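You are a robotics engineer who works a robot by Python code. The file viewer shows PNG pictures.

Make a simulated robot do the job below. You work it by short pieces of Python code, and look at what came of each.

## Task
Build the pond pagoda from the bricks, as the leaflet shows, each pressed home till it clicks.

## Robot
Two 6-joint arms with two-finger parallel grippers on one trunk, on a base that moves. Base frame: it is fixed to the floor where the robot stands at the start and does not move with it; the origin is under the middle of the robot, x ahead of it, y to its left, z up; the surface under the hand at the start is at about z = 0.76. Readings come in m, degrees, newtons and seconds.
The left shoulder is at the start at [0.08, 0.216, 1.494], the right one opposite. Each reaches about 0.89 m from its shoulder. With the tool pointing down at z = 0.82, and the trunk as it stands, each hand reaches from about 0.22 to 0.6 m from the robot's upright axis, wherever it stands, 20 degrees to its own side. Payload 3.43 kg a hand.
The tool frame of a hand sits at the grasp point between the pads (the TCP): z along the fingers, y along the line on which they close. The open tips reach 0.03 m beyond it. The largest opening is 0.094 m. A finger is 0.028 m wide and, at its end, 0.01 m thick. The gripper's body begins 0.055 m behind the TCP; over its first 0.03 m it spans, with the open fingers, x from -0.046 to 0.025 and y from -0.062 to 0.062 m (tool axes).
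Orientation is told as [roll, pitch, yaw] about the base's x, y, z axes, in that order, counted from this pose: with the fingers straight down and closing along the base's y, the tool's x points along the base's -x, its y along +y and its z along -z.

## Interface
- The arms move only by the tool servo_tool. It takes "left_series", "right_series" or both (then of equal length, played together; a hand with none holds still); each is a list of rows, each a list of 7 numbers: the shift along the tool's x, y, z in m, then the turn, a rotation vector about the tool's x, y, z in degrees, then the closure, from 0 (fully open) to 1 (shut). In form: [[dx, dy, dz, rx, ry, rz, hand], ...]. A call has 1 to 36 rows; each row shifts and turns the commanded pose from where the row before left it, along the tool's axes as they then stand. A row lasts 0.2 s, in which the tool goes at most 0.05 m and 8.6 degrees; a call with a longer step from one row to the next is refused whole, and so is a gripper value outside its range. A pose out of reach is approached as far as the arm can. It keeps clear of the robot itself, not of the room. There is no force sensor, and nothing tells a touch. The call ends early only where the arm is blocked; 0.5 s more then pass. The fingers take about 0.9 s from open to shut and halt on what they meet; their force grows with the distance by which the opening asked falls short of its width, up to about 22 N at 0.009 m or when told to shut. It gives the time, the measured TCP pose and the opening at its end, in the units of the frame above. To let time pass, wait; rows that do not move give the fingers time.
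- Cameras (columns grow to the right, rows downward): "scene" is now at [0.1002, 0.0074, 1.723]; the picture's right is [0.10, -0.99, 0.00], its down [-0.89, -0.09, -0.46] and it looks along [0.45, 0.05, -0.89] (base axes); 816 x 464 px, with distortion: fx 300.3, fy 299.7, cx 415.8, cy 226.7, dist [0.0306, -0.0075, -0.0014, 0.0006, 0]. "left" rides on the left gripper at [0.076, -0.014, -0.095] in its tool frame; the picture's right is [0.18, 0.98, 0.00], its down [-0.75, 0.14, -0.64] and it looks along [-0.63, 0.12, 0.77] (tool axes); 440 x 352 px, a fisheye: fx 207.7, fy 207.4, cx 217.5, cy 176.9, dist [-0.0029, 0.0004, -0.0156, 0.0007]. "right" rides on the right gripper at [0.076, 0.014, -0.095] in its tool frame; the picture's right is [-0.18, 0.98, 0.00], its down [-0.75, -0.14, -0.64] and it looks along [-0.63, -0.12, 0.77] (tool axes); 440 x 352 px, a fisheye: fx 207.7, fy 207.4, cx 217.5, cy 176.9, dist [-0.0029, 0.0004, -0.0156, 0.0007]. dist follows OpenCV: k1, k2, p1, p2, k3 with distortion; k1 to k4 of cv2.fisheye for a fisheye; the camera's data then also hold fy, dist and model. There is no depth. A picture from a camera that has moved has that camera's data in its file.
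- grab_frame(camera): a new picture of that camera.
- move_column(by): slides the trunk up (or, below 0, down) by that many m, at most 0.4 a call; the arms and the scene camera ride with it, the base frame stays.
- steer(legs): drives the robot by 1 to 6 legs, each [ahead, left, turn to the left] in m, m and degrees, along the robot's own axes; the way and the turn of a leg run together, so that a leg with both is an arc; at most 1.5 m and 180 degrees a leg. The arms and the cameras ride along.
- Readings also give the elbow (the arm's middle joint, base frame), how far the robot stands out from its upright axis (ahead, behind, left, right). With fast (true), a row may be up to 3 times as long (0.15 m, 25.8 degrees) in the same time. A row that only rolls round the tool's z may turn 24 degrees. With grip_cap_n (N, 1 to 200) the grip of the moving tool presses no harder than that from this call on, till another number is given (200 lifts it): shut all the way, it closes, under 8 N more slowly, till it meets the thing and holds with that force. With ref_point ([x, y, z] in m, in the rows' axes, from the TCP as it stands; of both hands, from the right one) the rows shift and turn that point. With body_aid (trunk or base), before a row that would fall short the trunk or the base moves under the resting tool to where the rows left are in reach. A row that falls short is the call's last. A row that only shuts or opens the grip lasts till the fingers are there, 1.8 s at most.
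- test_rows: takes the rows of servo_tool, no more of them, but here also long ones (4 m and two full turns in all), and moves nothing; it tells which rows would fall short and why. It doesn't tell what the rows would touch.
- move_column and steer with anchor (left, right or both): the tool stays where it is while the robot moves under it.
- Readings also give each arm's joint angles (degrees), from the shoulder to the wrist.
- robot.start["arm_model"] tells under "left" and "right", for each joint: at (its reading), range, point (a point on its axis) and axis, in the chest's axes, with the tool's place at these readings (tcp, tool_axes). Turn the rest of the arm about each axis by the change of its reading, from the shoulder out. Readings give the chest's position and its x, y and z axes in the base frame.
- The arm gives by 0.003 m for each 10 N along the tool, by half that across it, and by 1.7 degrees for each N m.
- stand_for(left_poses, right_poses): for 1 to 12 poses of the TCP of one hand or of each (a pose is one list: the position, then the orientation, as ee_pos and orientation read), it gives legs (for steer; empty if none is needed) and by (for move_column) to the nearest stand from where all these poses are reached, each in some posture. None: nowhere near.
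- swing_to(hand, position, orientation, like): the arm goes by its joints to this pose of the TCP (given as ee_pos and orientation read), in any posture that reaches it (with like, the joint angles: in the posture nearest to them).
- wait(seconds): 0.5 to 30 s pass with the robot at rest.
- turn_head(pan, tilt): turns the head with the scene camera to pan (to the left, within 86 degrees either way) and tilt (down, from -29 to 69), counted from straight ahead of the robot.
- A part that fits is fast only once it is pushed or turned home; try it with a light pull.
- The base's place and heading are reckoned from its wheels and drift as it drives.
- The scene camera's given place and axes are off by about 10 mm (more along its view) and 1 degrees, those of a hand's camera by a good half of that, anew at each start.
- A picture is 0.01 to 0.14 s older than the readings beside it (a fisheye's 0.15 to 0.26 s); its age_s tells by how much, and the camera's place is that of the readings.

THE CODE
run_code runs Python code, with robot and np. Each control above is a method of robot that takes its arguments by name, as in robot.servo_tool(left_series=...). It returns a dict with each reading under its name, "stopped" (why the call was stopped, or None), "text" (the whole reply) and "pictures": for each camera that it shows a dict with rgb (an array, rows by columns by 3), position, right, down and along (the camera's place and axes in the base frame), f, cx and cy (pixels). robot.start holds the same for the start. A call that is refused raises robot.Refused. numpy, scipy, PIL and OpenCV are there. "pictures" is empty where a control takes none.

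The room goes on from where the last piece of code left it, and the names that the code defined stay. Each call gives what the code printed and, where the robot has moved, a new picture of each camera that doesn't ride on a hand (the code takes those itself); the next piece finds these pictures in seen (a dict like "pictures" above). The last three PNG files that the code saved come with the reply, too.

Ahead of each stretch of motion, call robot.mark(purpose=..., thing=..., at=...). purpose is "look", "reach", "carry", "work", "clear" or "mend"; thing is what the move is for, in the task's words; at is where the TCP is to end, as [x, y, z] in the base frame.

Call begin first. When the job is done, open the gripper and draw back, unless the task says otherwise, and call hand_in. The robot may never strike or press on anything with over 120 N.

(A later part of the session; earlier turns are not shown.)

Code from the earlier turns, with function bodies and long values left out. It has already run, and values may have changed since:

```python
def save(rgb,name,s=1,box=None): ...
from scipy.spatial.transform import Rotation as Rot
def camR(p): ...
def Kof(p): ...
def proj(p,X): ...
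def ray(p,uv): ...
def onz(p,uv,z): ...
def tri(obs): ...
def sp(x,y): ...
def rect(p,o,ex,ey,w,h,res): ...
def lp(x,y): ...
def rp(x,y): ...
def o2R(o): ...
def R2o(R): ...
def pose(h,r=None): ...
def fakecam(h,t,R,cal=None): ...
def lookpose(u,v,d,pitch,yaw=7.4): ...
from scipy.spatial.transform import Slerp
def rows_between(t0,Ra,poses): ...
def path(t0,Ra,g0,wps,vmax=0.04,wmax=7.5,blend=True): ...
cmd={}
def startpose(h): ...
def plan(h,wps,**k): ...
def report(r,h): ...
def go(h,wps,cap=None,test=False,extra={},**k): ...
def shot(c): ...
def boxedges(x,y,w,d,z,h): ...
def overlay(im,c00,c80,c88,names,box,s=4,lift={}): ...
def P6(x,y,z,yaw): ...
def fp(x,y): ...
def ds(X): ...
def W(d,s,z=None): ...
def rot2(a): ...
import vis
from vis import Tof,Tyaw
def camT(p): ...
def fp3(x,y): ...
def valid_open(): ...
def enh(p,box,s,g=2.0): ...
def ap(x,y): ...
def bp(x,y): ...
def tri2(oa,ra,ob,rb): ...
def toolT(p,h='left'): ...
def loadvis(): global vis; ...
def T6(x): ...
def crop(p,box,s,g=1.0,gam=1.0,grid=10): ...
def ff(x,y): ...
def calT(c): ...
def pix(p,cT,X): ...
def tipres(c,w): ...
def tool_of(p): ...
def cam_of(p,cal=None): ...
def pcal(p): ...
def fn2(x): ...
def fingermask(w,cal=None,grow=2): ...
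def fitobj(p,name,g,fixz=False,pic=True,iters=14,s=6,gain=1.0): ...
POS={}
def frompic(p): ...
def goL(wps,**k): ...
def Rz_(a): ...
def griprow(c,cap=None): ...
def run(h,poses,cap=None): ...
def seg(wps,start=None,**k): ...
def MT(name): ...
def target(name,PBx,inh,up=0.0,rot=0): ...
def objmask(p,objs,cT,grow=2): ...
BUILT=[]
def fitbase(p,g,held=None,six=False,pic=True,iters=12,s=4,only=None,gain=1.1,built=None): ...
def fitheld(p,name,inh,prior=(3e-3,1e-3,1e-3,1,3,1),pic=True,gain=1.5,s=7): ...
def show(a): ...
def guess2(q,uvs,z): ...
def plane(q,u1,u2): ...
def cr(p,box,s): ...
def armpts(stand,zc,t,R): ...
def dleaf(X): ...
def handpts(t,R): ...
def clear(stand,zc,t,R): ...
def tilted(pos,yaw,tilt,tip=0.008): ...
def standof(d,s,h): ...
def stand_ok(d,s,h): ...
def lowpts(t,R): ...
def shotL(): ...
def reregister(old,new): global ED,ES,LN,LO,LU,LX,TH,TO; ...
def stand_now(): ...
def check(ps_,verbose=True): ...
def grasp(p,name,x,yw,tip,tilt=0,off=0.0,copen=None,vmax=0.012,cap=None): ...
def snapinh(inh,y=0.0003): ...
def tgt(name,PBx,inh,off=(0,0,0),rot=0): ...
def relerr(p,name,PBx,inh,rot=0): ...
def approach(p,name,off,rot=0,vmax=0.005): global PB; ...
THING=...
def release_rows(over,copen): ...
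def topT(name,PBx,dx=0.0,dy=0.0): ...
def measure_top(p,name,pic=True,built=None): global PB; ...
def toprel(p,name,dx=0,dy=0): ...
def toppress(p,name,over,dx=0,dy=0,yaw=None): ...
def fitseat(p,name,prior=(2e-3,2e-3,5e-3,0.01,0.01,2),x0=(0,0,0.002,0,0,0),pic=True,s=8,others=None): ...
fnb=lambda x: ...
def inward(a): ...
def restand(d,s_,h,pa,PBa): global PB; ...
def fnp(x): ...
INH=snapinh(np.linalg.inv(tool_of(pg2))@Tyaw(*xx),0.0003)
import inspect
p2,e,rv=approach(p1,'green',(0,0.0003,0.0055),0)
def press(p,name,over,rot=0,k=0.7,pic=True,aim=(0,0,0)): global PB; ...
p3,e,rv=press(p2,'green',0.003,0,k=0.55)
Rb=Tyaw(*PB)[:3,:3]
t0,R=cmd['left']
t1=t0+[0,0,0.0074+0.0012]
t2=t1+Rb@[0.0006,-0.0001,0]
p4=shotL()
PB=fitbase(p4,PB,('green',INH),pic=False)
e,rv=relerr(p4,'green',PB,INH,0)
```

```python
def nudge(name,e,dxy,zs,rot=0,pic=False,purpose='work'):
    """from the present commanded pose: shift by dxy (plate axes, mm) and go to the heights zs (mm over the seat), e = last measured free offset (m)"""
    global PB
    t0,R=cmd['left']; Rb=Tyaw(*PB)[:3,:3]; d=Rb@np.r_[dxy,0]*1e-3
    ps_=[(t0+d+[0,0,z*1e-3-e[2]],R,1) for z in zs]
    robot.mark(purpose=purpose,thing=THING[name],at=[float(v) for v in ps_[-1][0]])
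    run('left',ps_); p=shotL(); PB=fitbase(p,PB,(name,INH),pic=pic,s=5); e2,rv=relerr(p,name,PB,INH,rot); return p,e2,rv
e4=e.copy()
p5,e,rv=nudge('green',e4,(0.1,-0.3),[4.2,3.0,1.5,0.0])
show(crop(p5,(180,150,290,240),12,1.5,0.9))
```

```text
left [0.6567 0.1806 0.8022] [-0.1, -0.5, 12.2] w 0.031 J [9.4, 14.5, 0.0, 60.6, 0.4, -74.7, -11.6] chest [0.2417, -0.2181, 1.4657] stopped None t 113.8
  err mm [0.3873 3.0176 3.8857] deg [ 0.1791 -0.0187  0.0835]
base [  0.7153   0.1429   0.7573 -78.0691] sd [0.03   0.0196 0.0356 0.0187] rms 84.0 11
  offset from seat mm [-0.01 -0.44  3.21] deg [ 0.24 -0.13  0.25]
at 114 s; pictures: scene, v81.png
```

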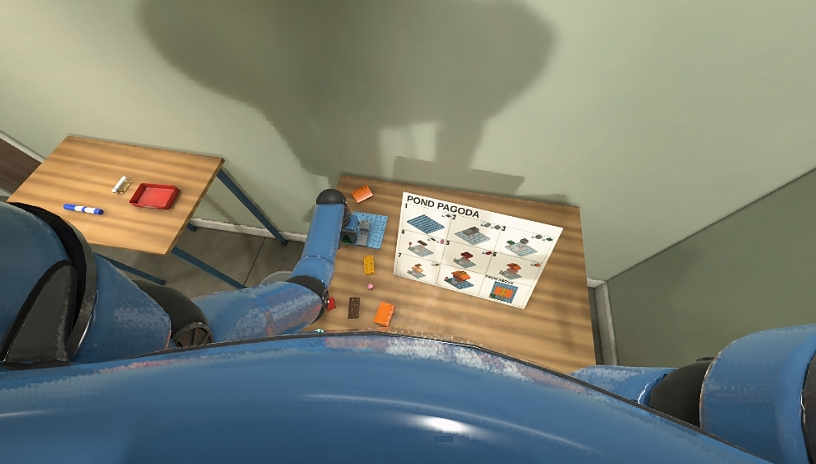

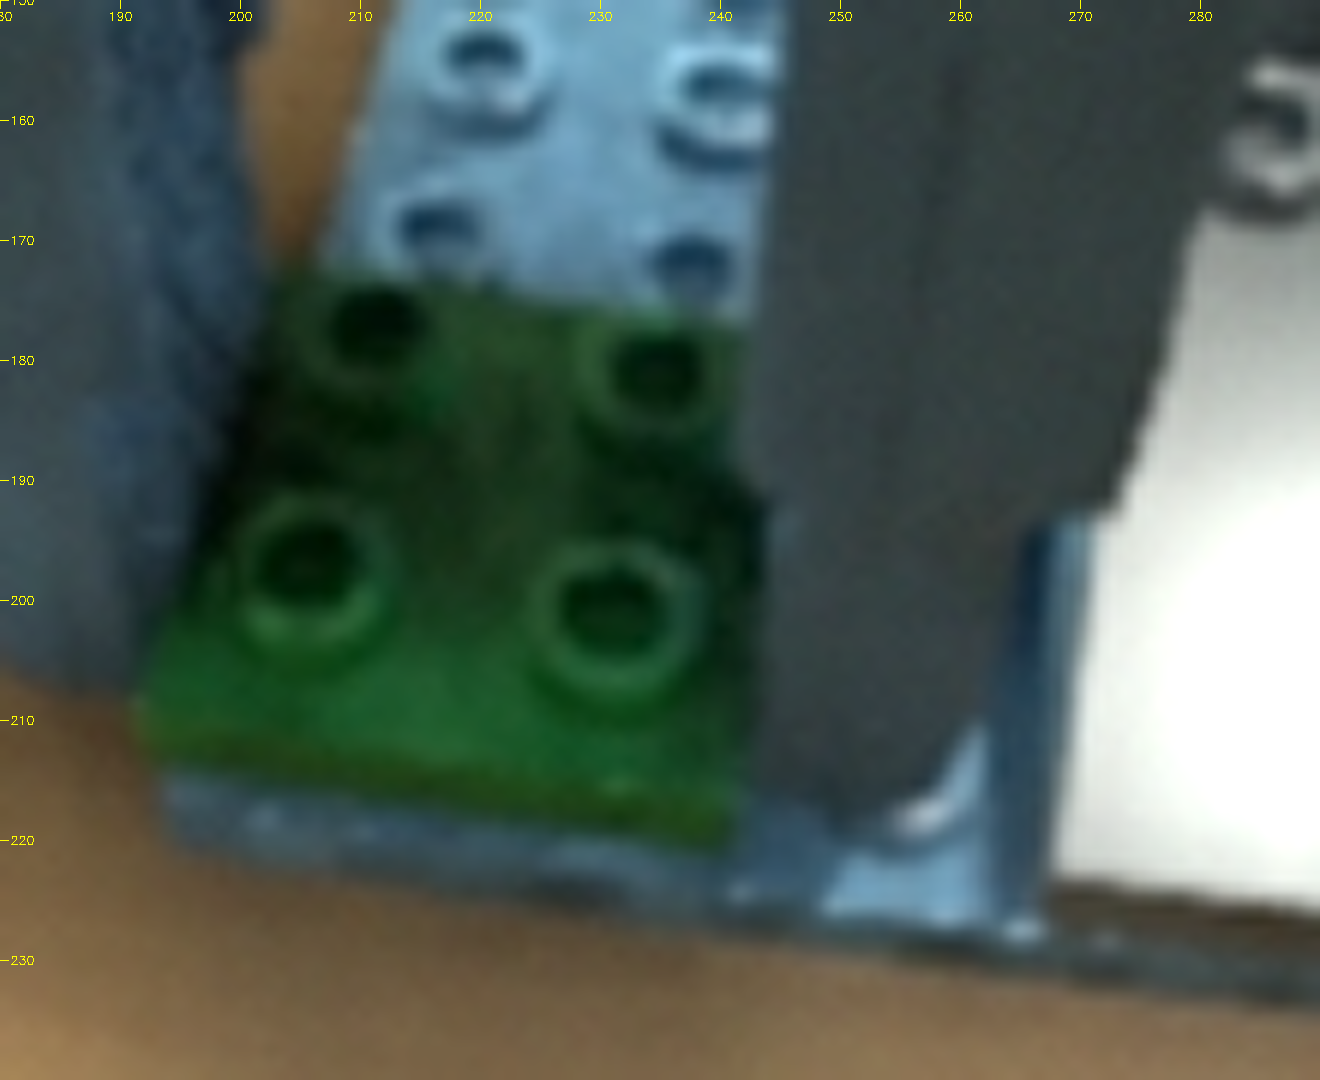

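```python
t0,R=cmd['left']
robot.mark(purpose='work',thing=THING['green'],at=[float(v) for v in t0+[0,0,-0.005]])
run('left',[(t0+[0,0,-0.002],R,1),(t0+[0,0,-0.004],R,1),(t0+[0,0,-0.0055],R,1)])
p6=shotL(); PB=fitbase(p6,PB,('green',INH),pic=False); e,rv=relerr(p6,'green',PB,INH,0)
h3=fitheld(p6,'green',INH,prior=(3e-3,1e-3,1e-3,1,3,1),pic=False)
show(crop(p6,(180,150,290,240),12,1.5,0.9))
```

```text
left [0.6568 0.1798 0.8001] [-0.2, -0.4, 12.2] w 0.031 J [9.4, 15.0, 0.0, 59.6, 0.4, -74.4, -11.7] chest [0.2412, -0.2196, 1.4642] stopped None t 115.0
  err mm [0.4873 2.2176 7.2857] deg [0.0603 0.058  0.0826]
base [  0.7151   0.1434   0.7572 -78.064 ] sd [0.0302 0.0187 0.0351 0.0188] rms 81.9 8
  offset from seat mm [ 0.02 -0.35  2.24] deg [ 0.25 -0.35  0.24]
held green d [-0.8585  0.2146  1.3558  0.1198  0.2716  0.0459] sd [0.1865 0.1057 0.235  0.5099 0.3689 0.3204] pos [-1.3085  0.5146 35.8156] rms 25.4 11
at 116 s; pictures: scene, v82.png
```

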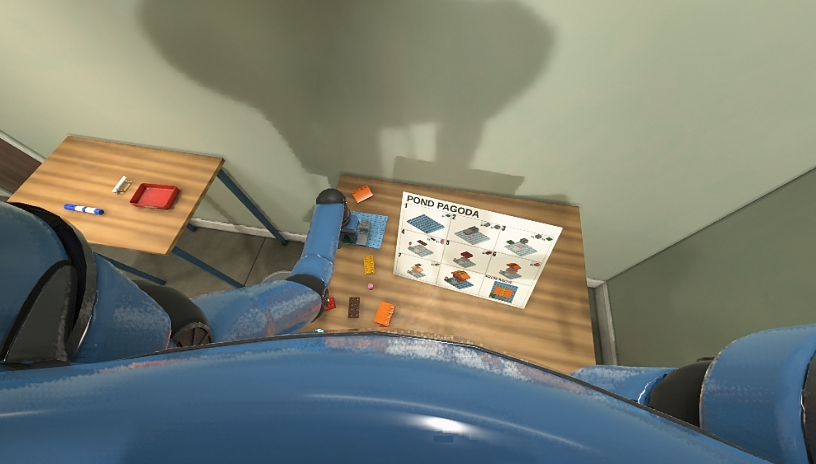

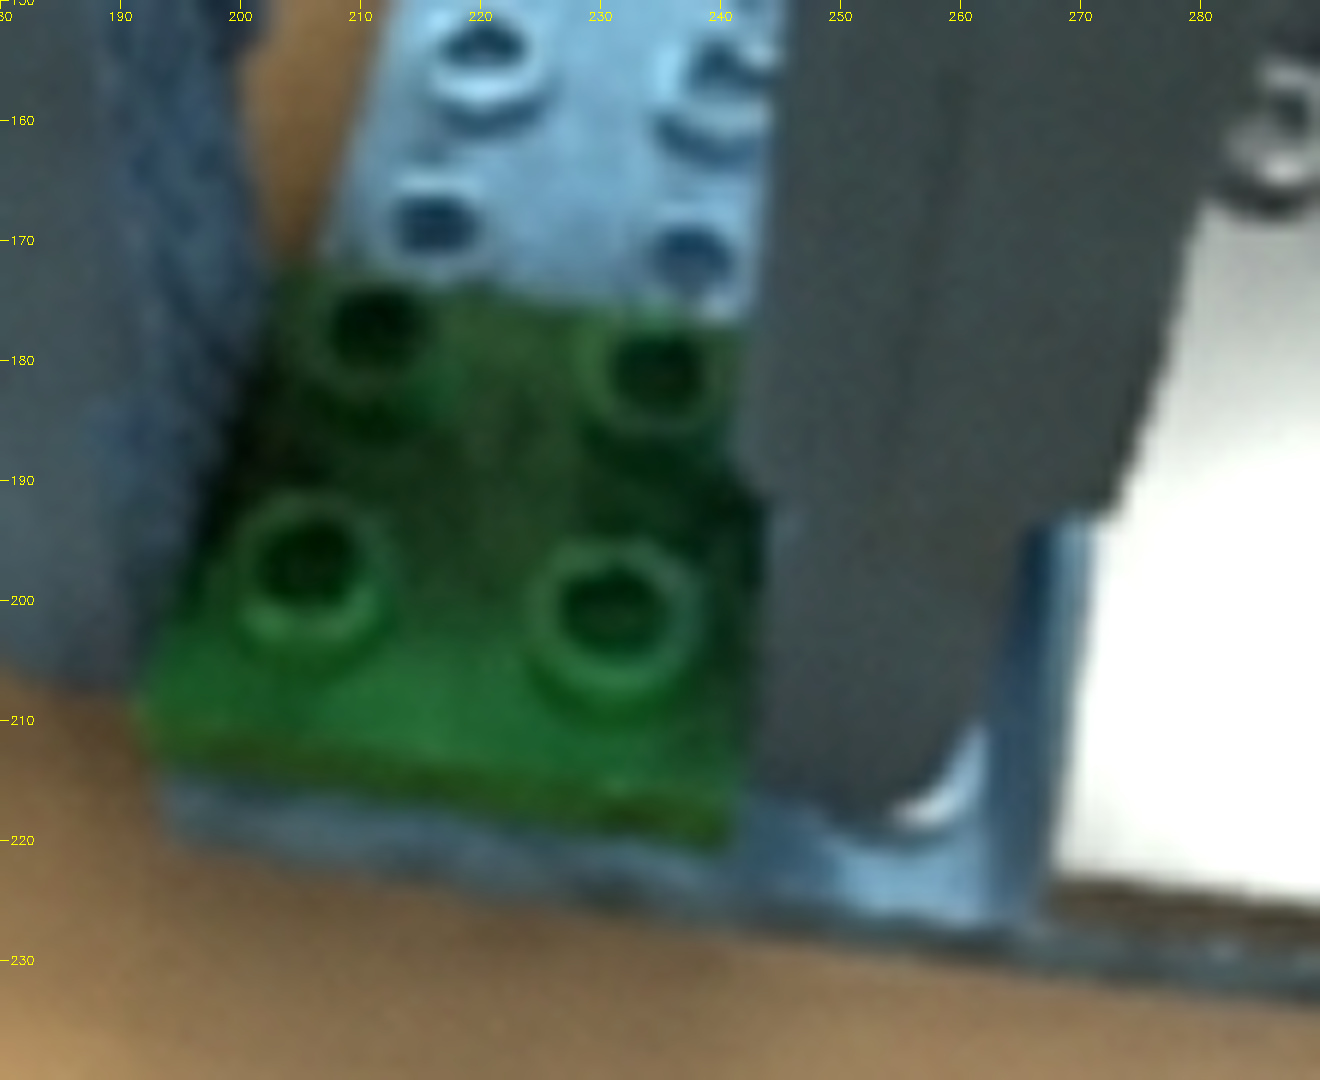

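```python
t0,R=cmd['left']
t1=t0+[0,0,0.0079]
top=topT('green',PB); t2=np.r_[top[:2],t1[2]+0.0135]
print(t1,top,t2)
robot.mark(purpose='clear',thing=THING['green'],at=[float(v) for v in t2])
run('left',[(t0+[0,0,0.0045],R,1),(t1,R,1),(t1,R,0.62),(t1+[0,0,0.006],R,0.62),(t2,R,0.62),(t2,R,0.945)])
p7=shotL(); measure_top(p7,'green'); toprel(p7,'green')
show(crop(p7,(170,110,380,260),7,1.3))
```

```text
[0.6563 0.1776 0.8007] [0.6582 0.1804 0.8044] [0.6582 0.1804 0.8142]
left [0.6587 0.1827 0.8142] [0.0, -0.2, 12.2] w 0.0057 J [9.5, 14.1, 0.0, 63.7, 0.0, -77.6, -11.6] chest [0.2429, -0.2189, 1.4639] stopped None t 118.2
  err mm [ 0.5261  2.2902 -0.0143] deg [0.2137 0.2957 0.0836]
base [  0.7156   0.1423   0.757  -78.1065] 7
  tips rel. to seated stud tops mm [-2.48  0.29  9.38]
at 119 s; pictures: scene, v83.png
```

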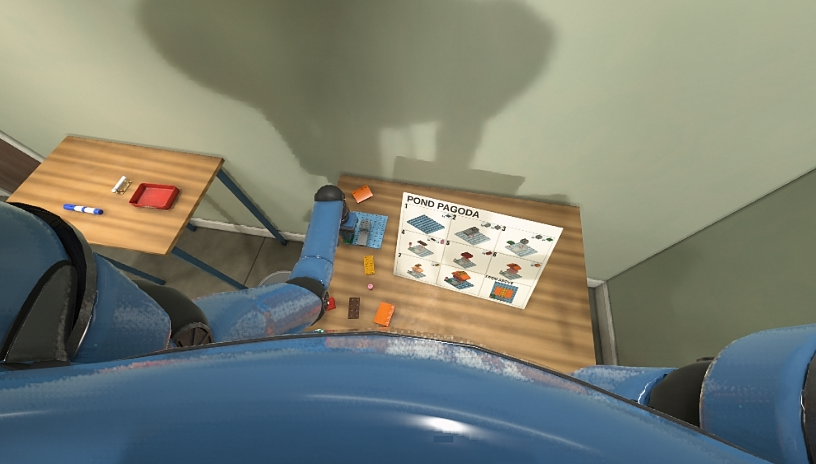

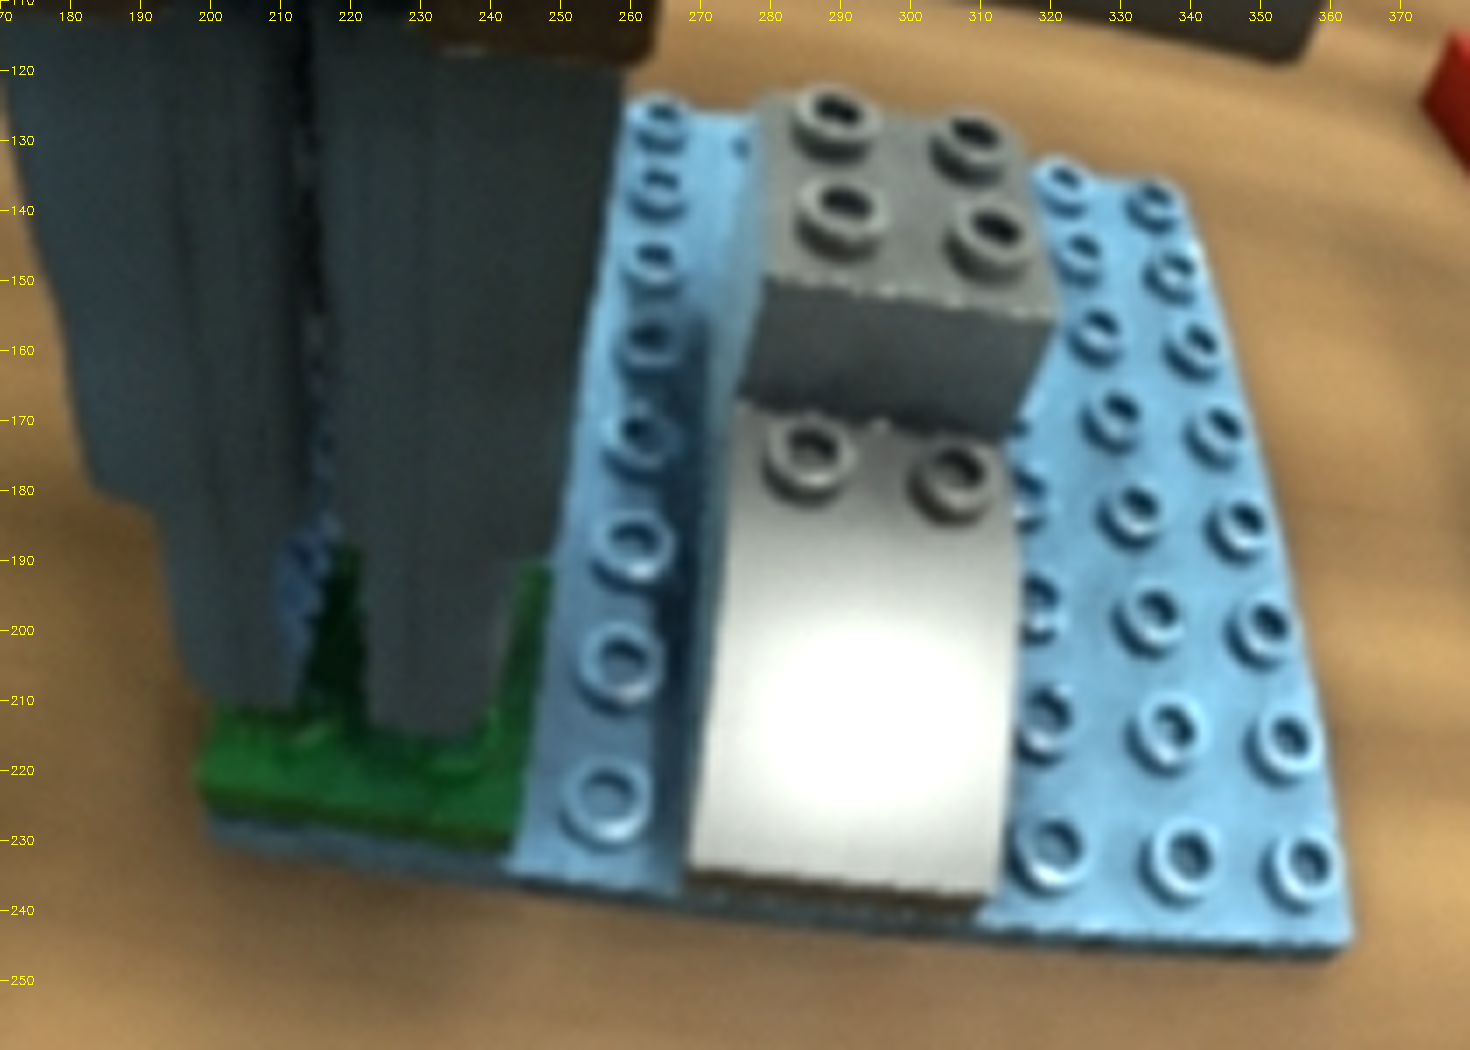

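```python
robot.mark(purpose='work',thing=THING['green'],at=[float(v) for v in topT('green',PB)])
p8,e=toppress(p7,'green',0.009)
show(crop(p8,(180,150,290,250),12,1.5,0.9))
```

```text
left [0.6593 0.1798 0.8067] [0.2, -0.5, 12.1] w 0.0057 J [9.1, 15.3, 0.0, 60.2, 0.0, -75.3, -11.3] chest [0.2387, -0.2204, 1.4644] stopped None t 120.2
  err mm [ 0.5651  0.4313 11.5439] deg [ 0.2056 -0.2714 -0.0662]
left [0.6593 0.1797 0.8067] [0.2, -0.5, 12.1] w 0.0057 J [9.1, 15.3, 0.0, 60.4, 0.0, -75.4, -11.3] chest [0.2391, -0.2204, 1.4642] stopped None t 120.7
base [  0.7152   0.1424   0.7574 -78.2584] 6
  tips rel. to seated stud tops mm [0.67 0.92 2.23]
at 121 s; pictures: scene, v84.png
```

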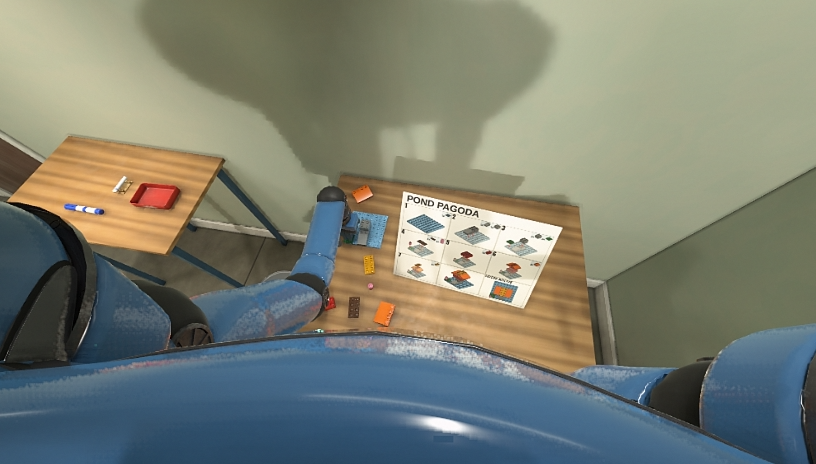

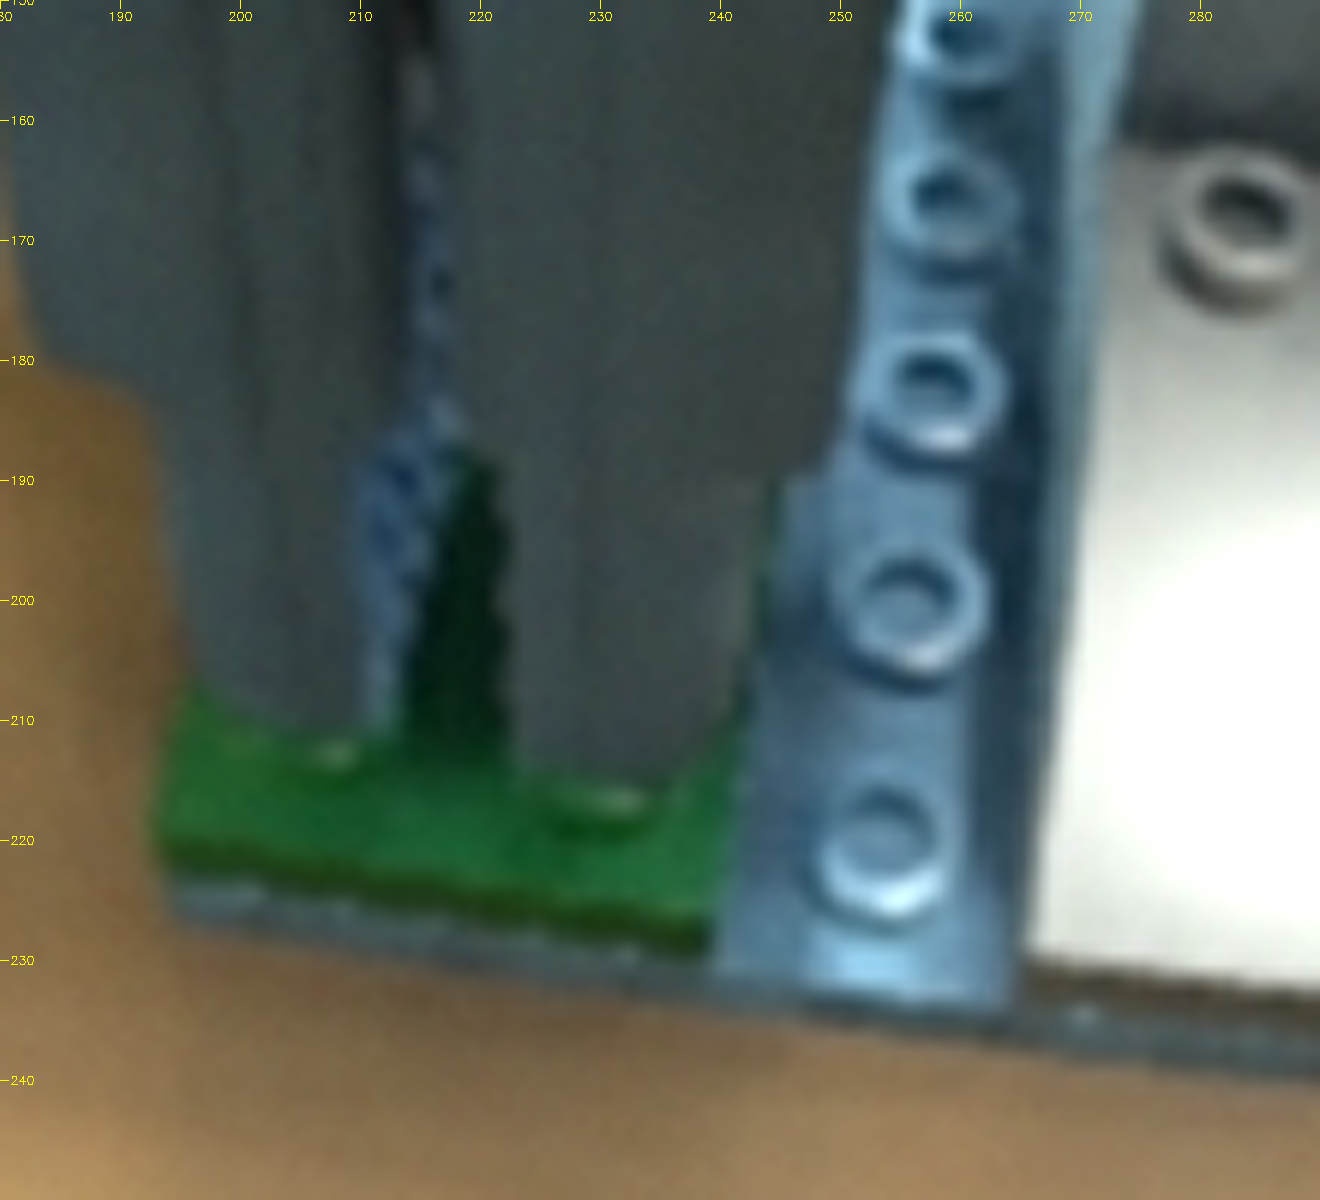

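```python
BUILT.append('green')
t0,R=cmd['left']
yw=POS['brown'][3]; c=0.47
g,Rg=tilted(POS['brown'],yw,0,0.0035)
h=g+[0,0,0.026]
a=t0+[0,0,0.012]; b=t0+[-0.012,-0.006,0.042]
ps_=[(t0+[0,0,0.006],R,0.945),(t0+[0,0,0.016],R,0.945)]
ps_+=seg([(b,R,0.85),(np.r_[(0.35*b+0.65*h)[:2],0.838],o2R([0,0,19]),c),(h,Rg,c)],start=ps_[-1],vmax=0.035)
if check(ps_):
    robot.mark(purpose='reach',thing=THING['brown'],at=[float(v) for v in g])
    run('left',ps_); ph=shotL()
    xb=fitobj(ph,'brown',POS['brown'],fixz=True,gain=1.5)
    xf=fitobj(ph,'brown',xb,fixz=False,pic=False)
    show(crop(ph,(0,0,440,352),3,1.2,grid=0))
```

```text
11 rows {'leaf': 0.101, 'wall': 0.224, 'j4': 59.048, 'j6': 86.277, 'j1': 9.085} every row is in reach
left [0.4548 0.0573 0.8157] [0.0, -0.6, 23.1] w 0.0497 J [-0.2, -23.7, 0.0, 102.6, 0.0, -78.4, 8.9] chest [0.2438, -0.2183, 1.4642] stopped None t 123.4
  err mm [-1.3415 -1.6742 -1.2   ] deg [ 0.2354 -0.5519  0.0085]
brown [ 0.4563  0.0585  0.7574 23.4143] sd [0.03   0.0299 0.01   0.0608] rms 13.6 4
brown [ 0.4572  0.059   0.7556 23.2197] sd [0.0513 0.0435 0.1054 0.0629] rms 12.9 13
at 124 s; pictures: scene, v85.png, v86.png
```

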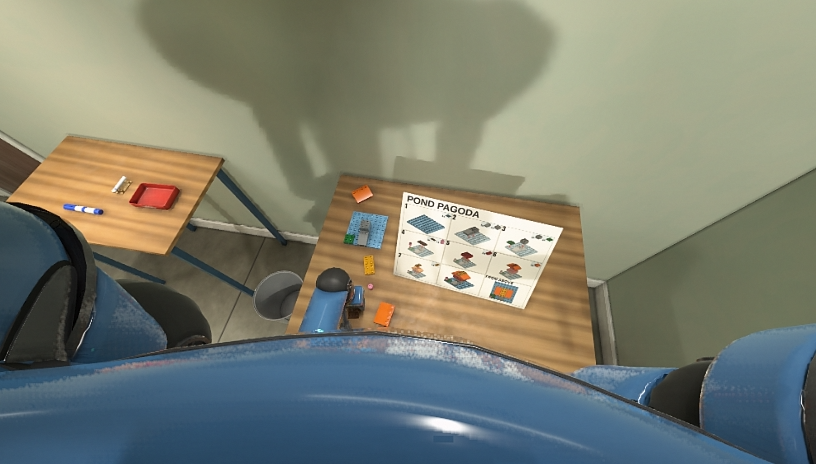

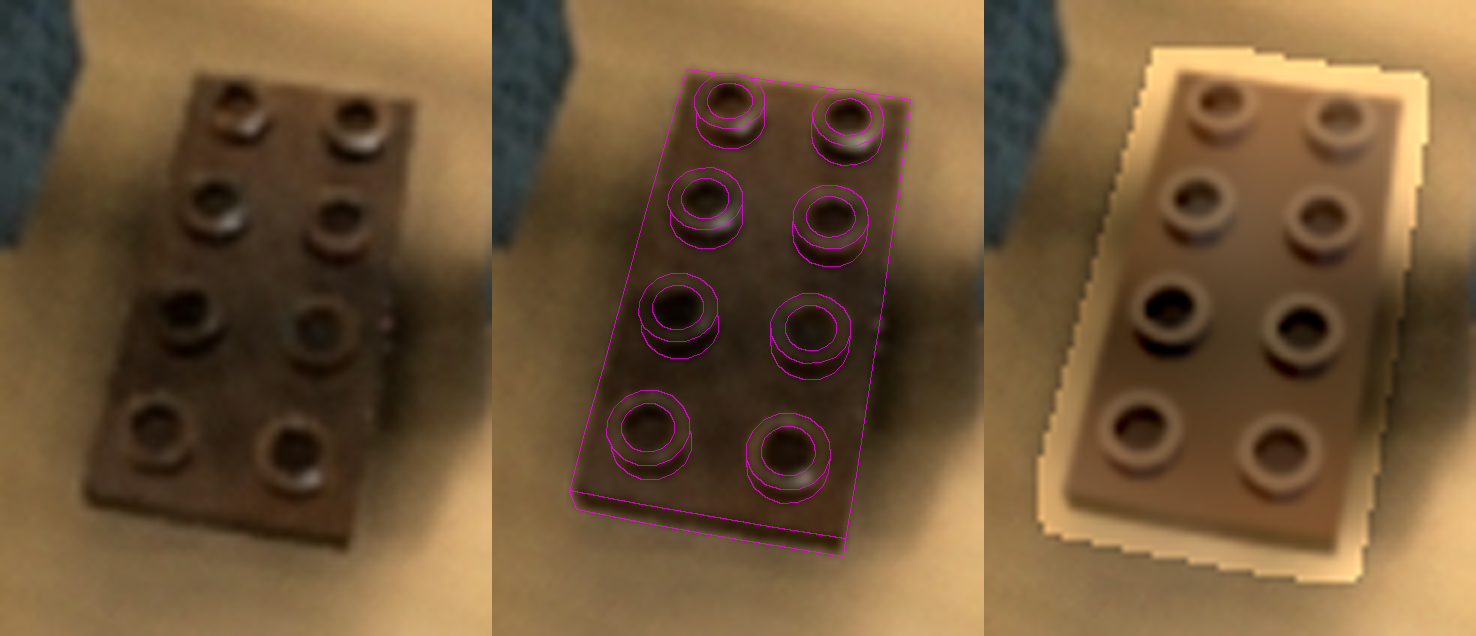

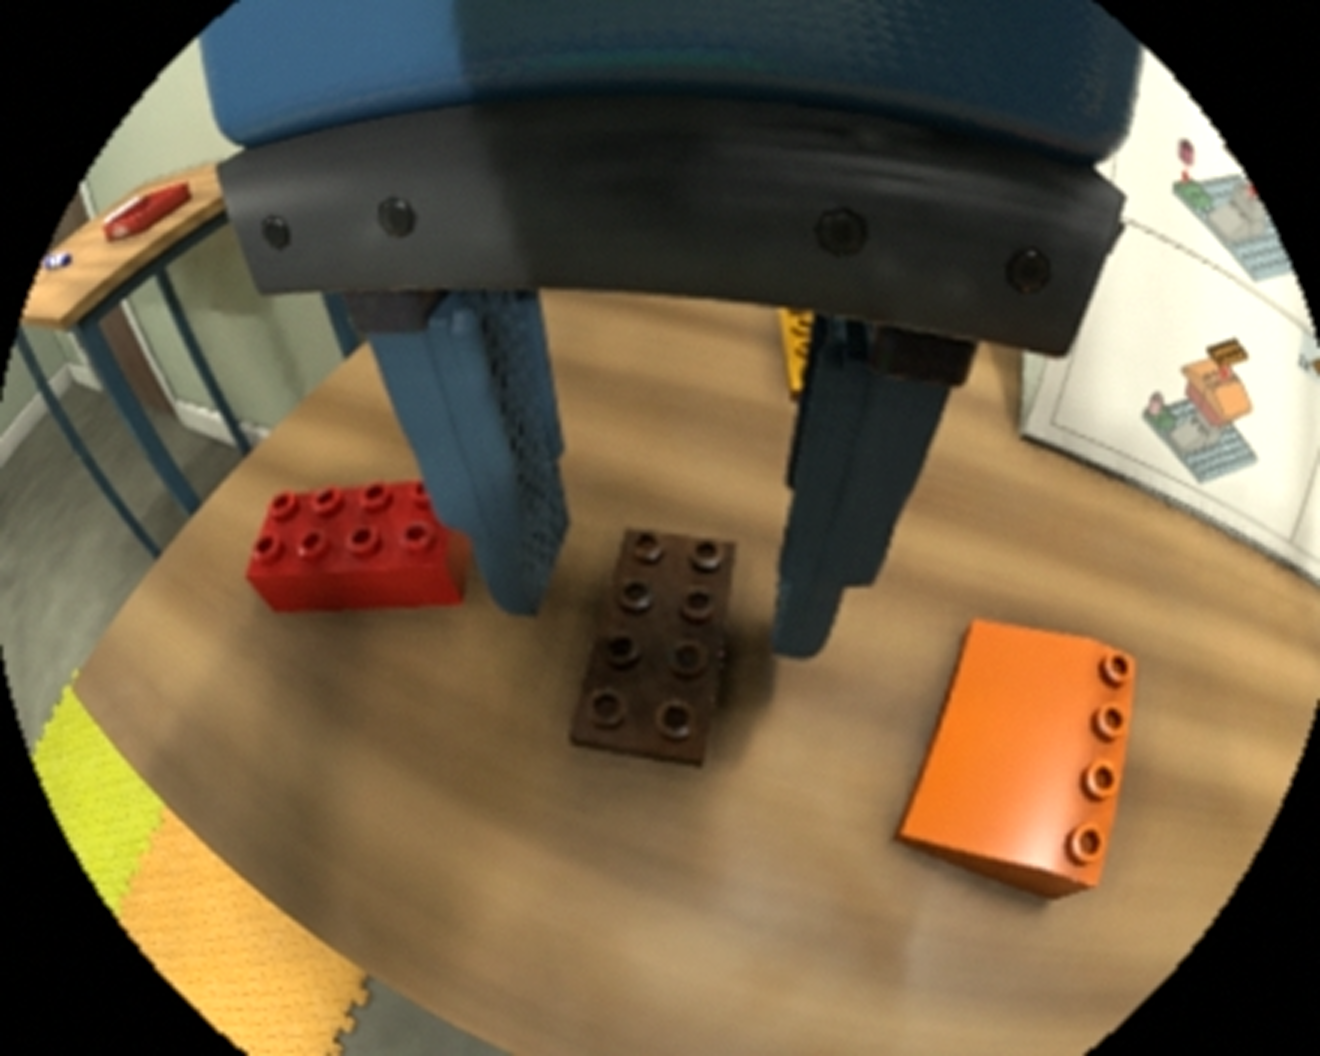

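```python
zo=fitobj(ph,'orL',POS['or2'],pic=False); zr=fitobj(ph,'redL',POS['red'],pic=False)
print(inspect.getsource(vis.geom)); print(vis.G)
```

```text
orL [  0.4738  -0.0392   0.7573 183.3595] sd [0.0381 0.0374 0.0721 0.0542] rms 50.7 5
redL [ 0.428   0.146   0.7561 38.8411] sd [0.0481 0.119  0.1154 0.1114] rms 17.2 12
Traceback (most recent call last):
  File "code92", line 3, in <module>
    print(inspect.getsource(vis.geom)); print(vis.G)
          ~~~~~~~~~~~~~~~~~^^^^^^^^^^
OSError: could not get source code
at 124 s; pictures: none, as the robot has not moved
```

```python
r_=grasp(ph,'brown',xb,xb[3],0.0035)
pg,inh=r_
pg=shotL(); xx=fitobj(pg,'brown',xb,fixz=True,gain=1.5); inh=np.linalg.inv(tool_of(pg))@Tyaw(*xx); print(inh[:3,3]*1e3)
xf=fitobj(pg,'brown',xx,pic=False); zo=fitobj(pg,'orL',POS['or2'],pic=False); zr=fitobj(pg,'redL',POS['red'],pic=False)
```

```text
5 rows {'leaf': 0.12, 'wall': 0.446, 'j4': 96.976, 'j6': 77.832, 'j1': 0.206} every row is in reach
left [0.4561 0.0608 0.7915] [-0.1, 0.2, 23.5] w 0.0309 J [0.7, -21.8, 0.0, 96.9, 0.1, -75.2, 8.5] chest [0.2439, -0.2184, 1.4642] stopped None t 126.0
  err mm [-0.2326  2.3356  0.6   ] deg [-0.1713  0.1437  0.0859]
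tool [0.4566 0.0597 0.7918] aim [0.4563 0.0585 0.7909]
brown [ 0.4551  0.0593  0.7574 23.477 ] sd [0.0273 0.0314 0.0099 0.0696] rms 33.4 6
in hand mm [ 1.3858  0.3061 34.3752]
brown [ 0.4551  0.0594  0.7574 23.5458] sd [0.0274 0.0318 0.01   0.0698] rms 31.5 13
[ 1.376   0.3558 34.3808]
brown [ 0.4556  0.0599  0.7561 23.6899] sd [0.0384 0.0407 0.0733 0.0686] rms 29.2 7
orL [  0.4735  -0.0402   0.7565 183.4278] sd [0.0352 0.0317 0.0712 0.0392] rms 102.2 11
redL [ 0.4275  0.1462  0.756  39.0507] sd [0.0389 0.0981 0.0829 0.0902] rms 38.6 12
at 127 s; pictures: scene, v87.png, v88.png
```

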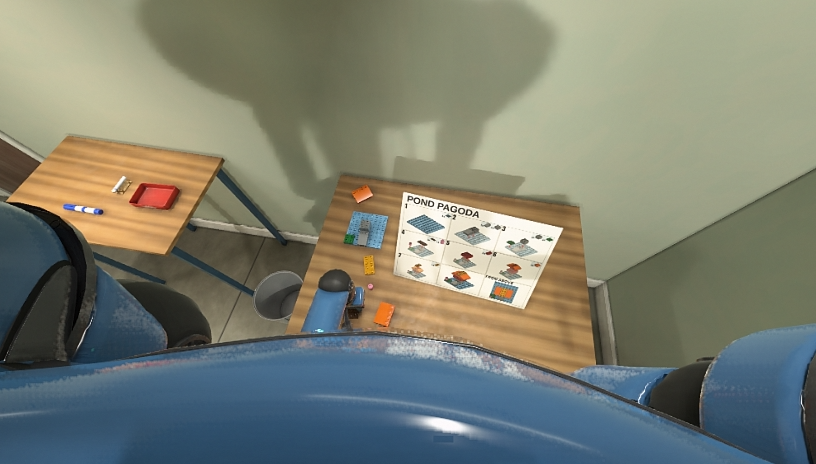

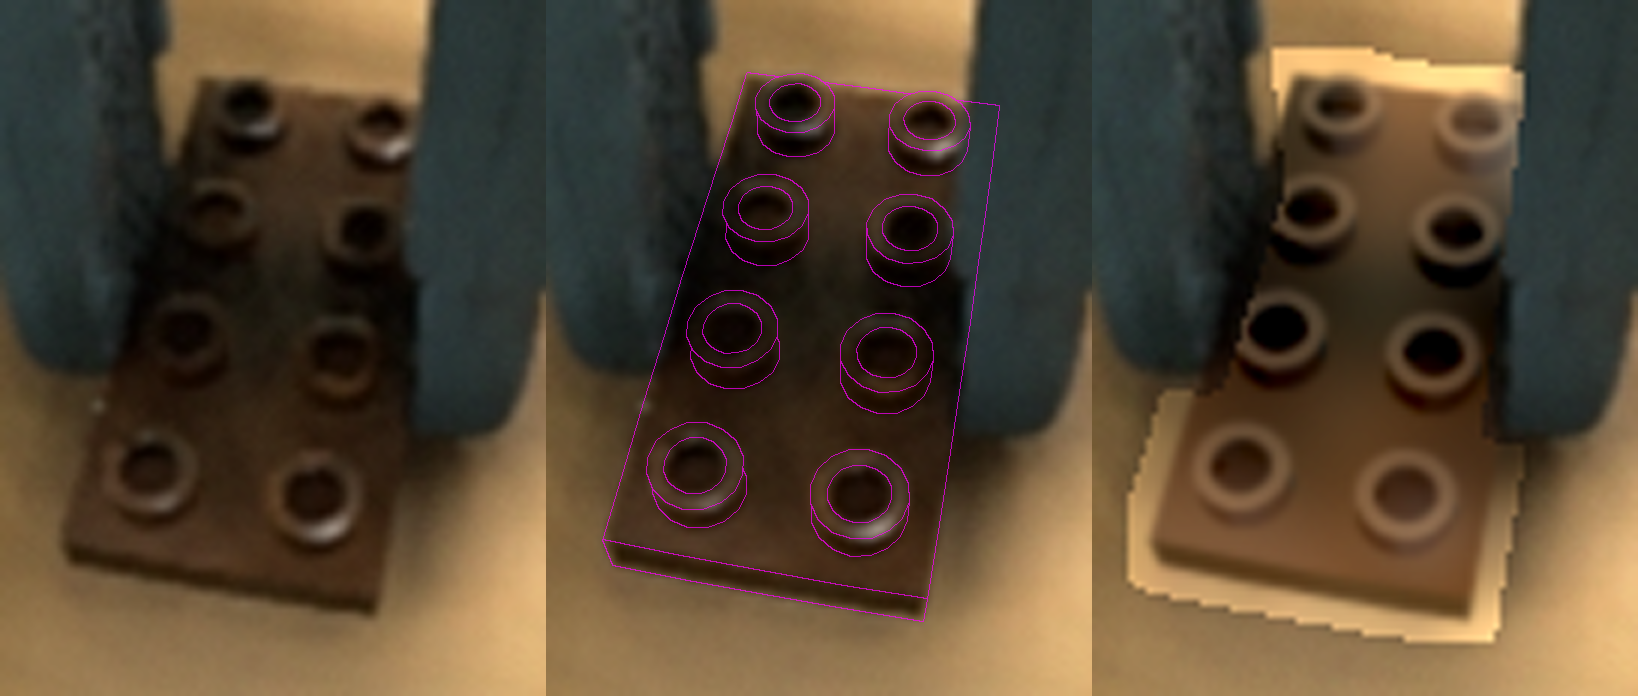

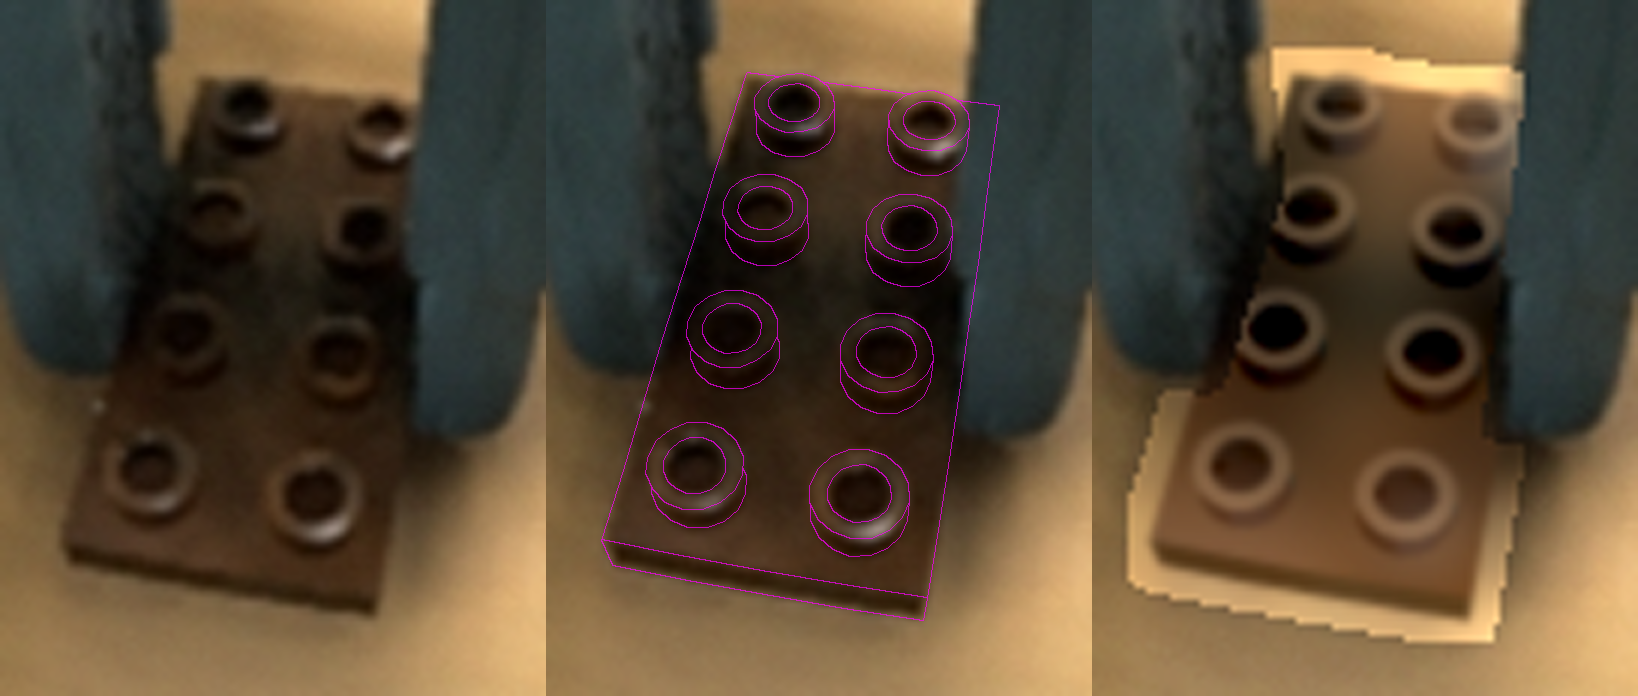

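```python
xx2=xx.copy(); xx2[2]=0.7566; xx2=fitobj(pg,'brown',xx2,fixz=True,pic=False)
INH=snapinh(np.linalg.inv(tool_of(pg))@Tyaw(*xx2),0.0003); print(INH); ROT=0
def carry(p,name,rot,hover=0.013,lift=0.025,mid=None,vmax=0.035,go=True,wmax=7.5):
    global PB
    frompic(p); t0,R0=cmd['left']; t,R=tgt(name,PB,INH,(0,0,hover),rot); ts,_=tgt(name,PB,INH,(0,0,0),rot)
    sl=Slerp([0,1],Rot.from_matrix([R0,R]))
    zt=max(t[2]+0.010,t0[2]+lift+0.01)
    wps=[(t0+[0,0,lift],R0,1)]+(mid if mid is not None else [(np.r_[(0.7*t0+0.3*t)[:2],zt],sl(0.35).as_matrix(),1),(np.r_[(0.08*t0+0.92*t)[:2],t[2]+0.008],sl(0.95).as_matrix(),1)])+[(t,R,1)]
    ps_=[(t0+[0,0,0.005],R0,1)]; ps_+=seg(wps,start=ps_[-1],vmax=vmax,wmax=wmax)
    ok=check(ps_); print(t,R2o(R))
    if not(ok and go): return None
    robot.mark(purpose='carry',thing=THING[name],at=[float(v) for v in ts])
    run('left',ps_); p1=shotL(); PB=fitbase(p1,PB,(name,INH),pic=True,s=5); relerr(p1,name,PB,INH,rot); return p1
from scipy.spatial.transform import Slerp
p1=carry(pg,'brown',0)
if p1: h2=fitheld(p1,'brown',INH,prior=(3e-3,1e-3,1e-5,0.01,3,0.01))
```

```text
brown [ 0.4553  0.0597  0.7566 23.6271] sd [0.0245 0.03   0.0099 0.0655] rms 29.4 7
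[[-1.      0.      0.0033  0.001 ]
 [-0.      1.     -0.      0.0003]
 [-0.0033 -0.     -1.      0.0352]
 [ 0.      0.      0.      1.    ]]
17 rows {'leaf': 0.082, 'wall': 0.174, 'j4': 62.554, 'j6': 90.512, 'j1': 1.938} every row is in reach
[0.7152 0.1412 0.8504] [  0.       0.1871 -78.2584]
left [0.7152 0.1437 0.8495] [0.1, 0.2, -78.1] w 0.0309 J [2.2, 20.0, 0.0, 61.8, -0.1, -81.6, -94.6] chest [0.2429, -0.2176, 1.4639] stopped None t 130.4
  err mm [ 0.0323  2.4951 -0.9012] deg [ 0.0331 -0.0952  0.1581]
base [  0.7147   0.1408   0.7565 -77.9154] sd [0.0229 0.0267 0.0566 0.022 ] rms 57.7 9
  offset from seat mm [-2.92  1.84 12.34] deg [ 0.01 -0.04 -0.23]
held brown d [ 0.1765  0.0191  0.0004  0.0004 -0.0016 -0.    ] sd [0.0329 0.0247 0.01   0.01   0.0936 0.0099] pos [ 1.2002  0.3191 35.1755] rms 31.6 2
at 131 s; pictures: scene, v89.png, v90.png
```

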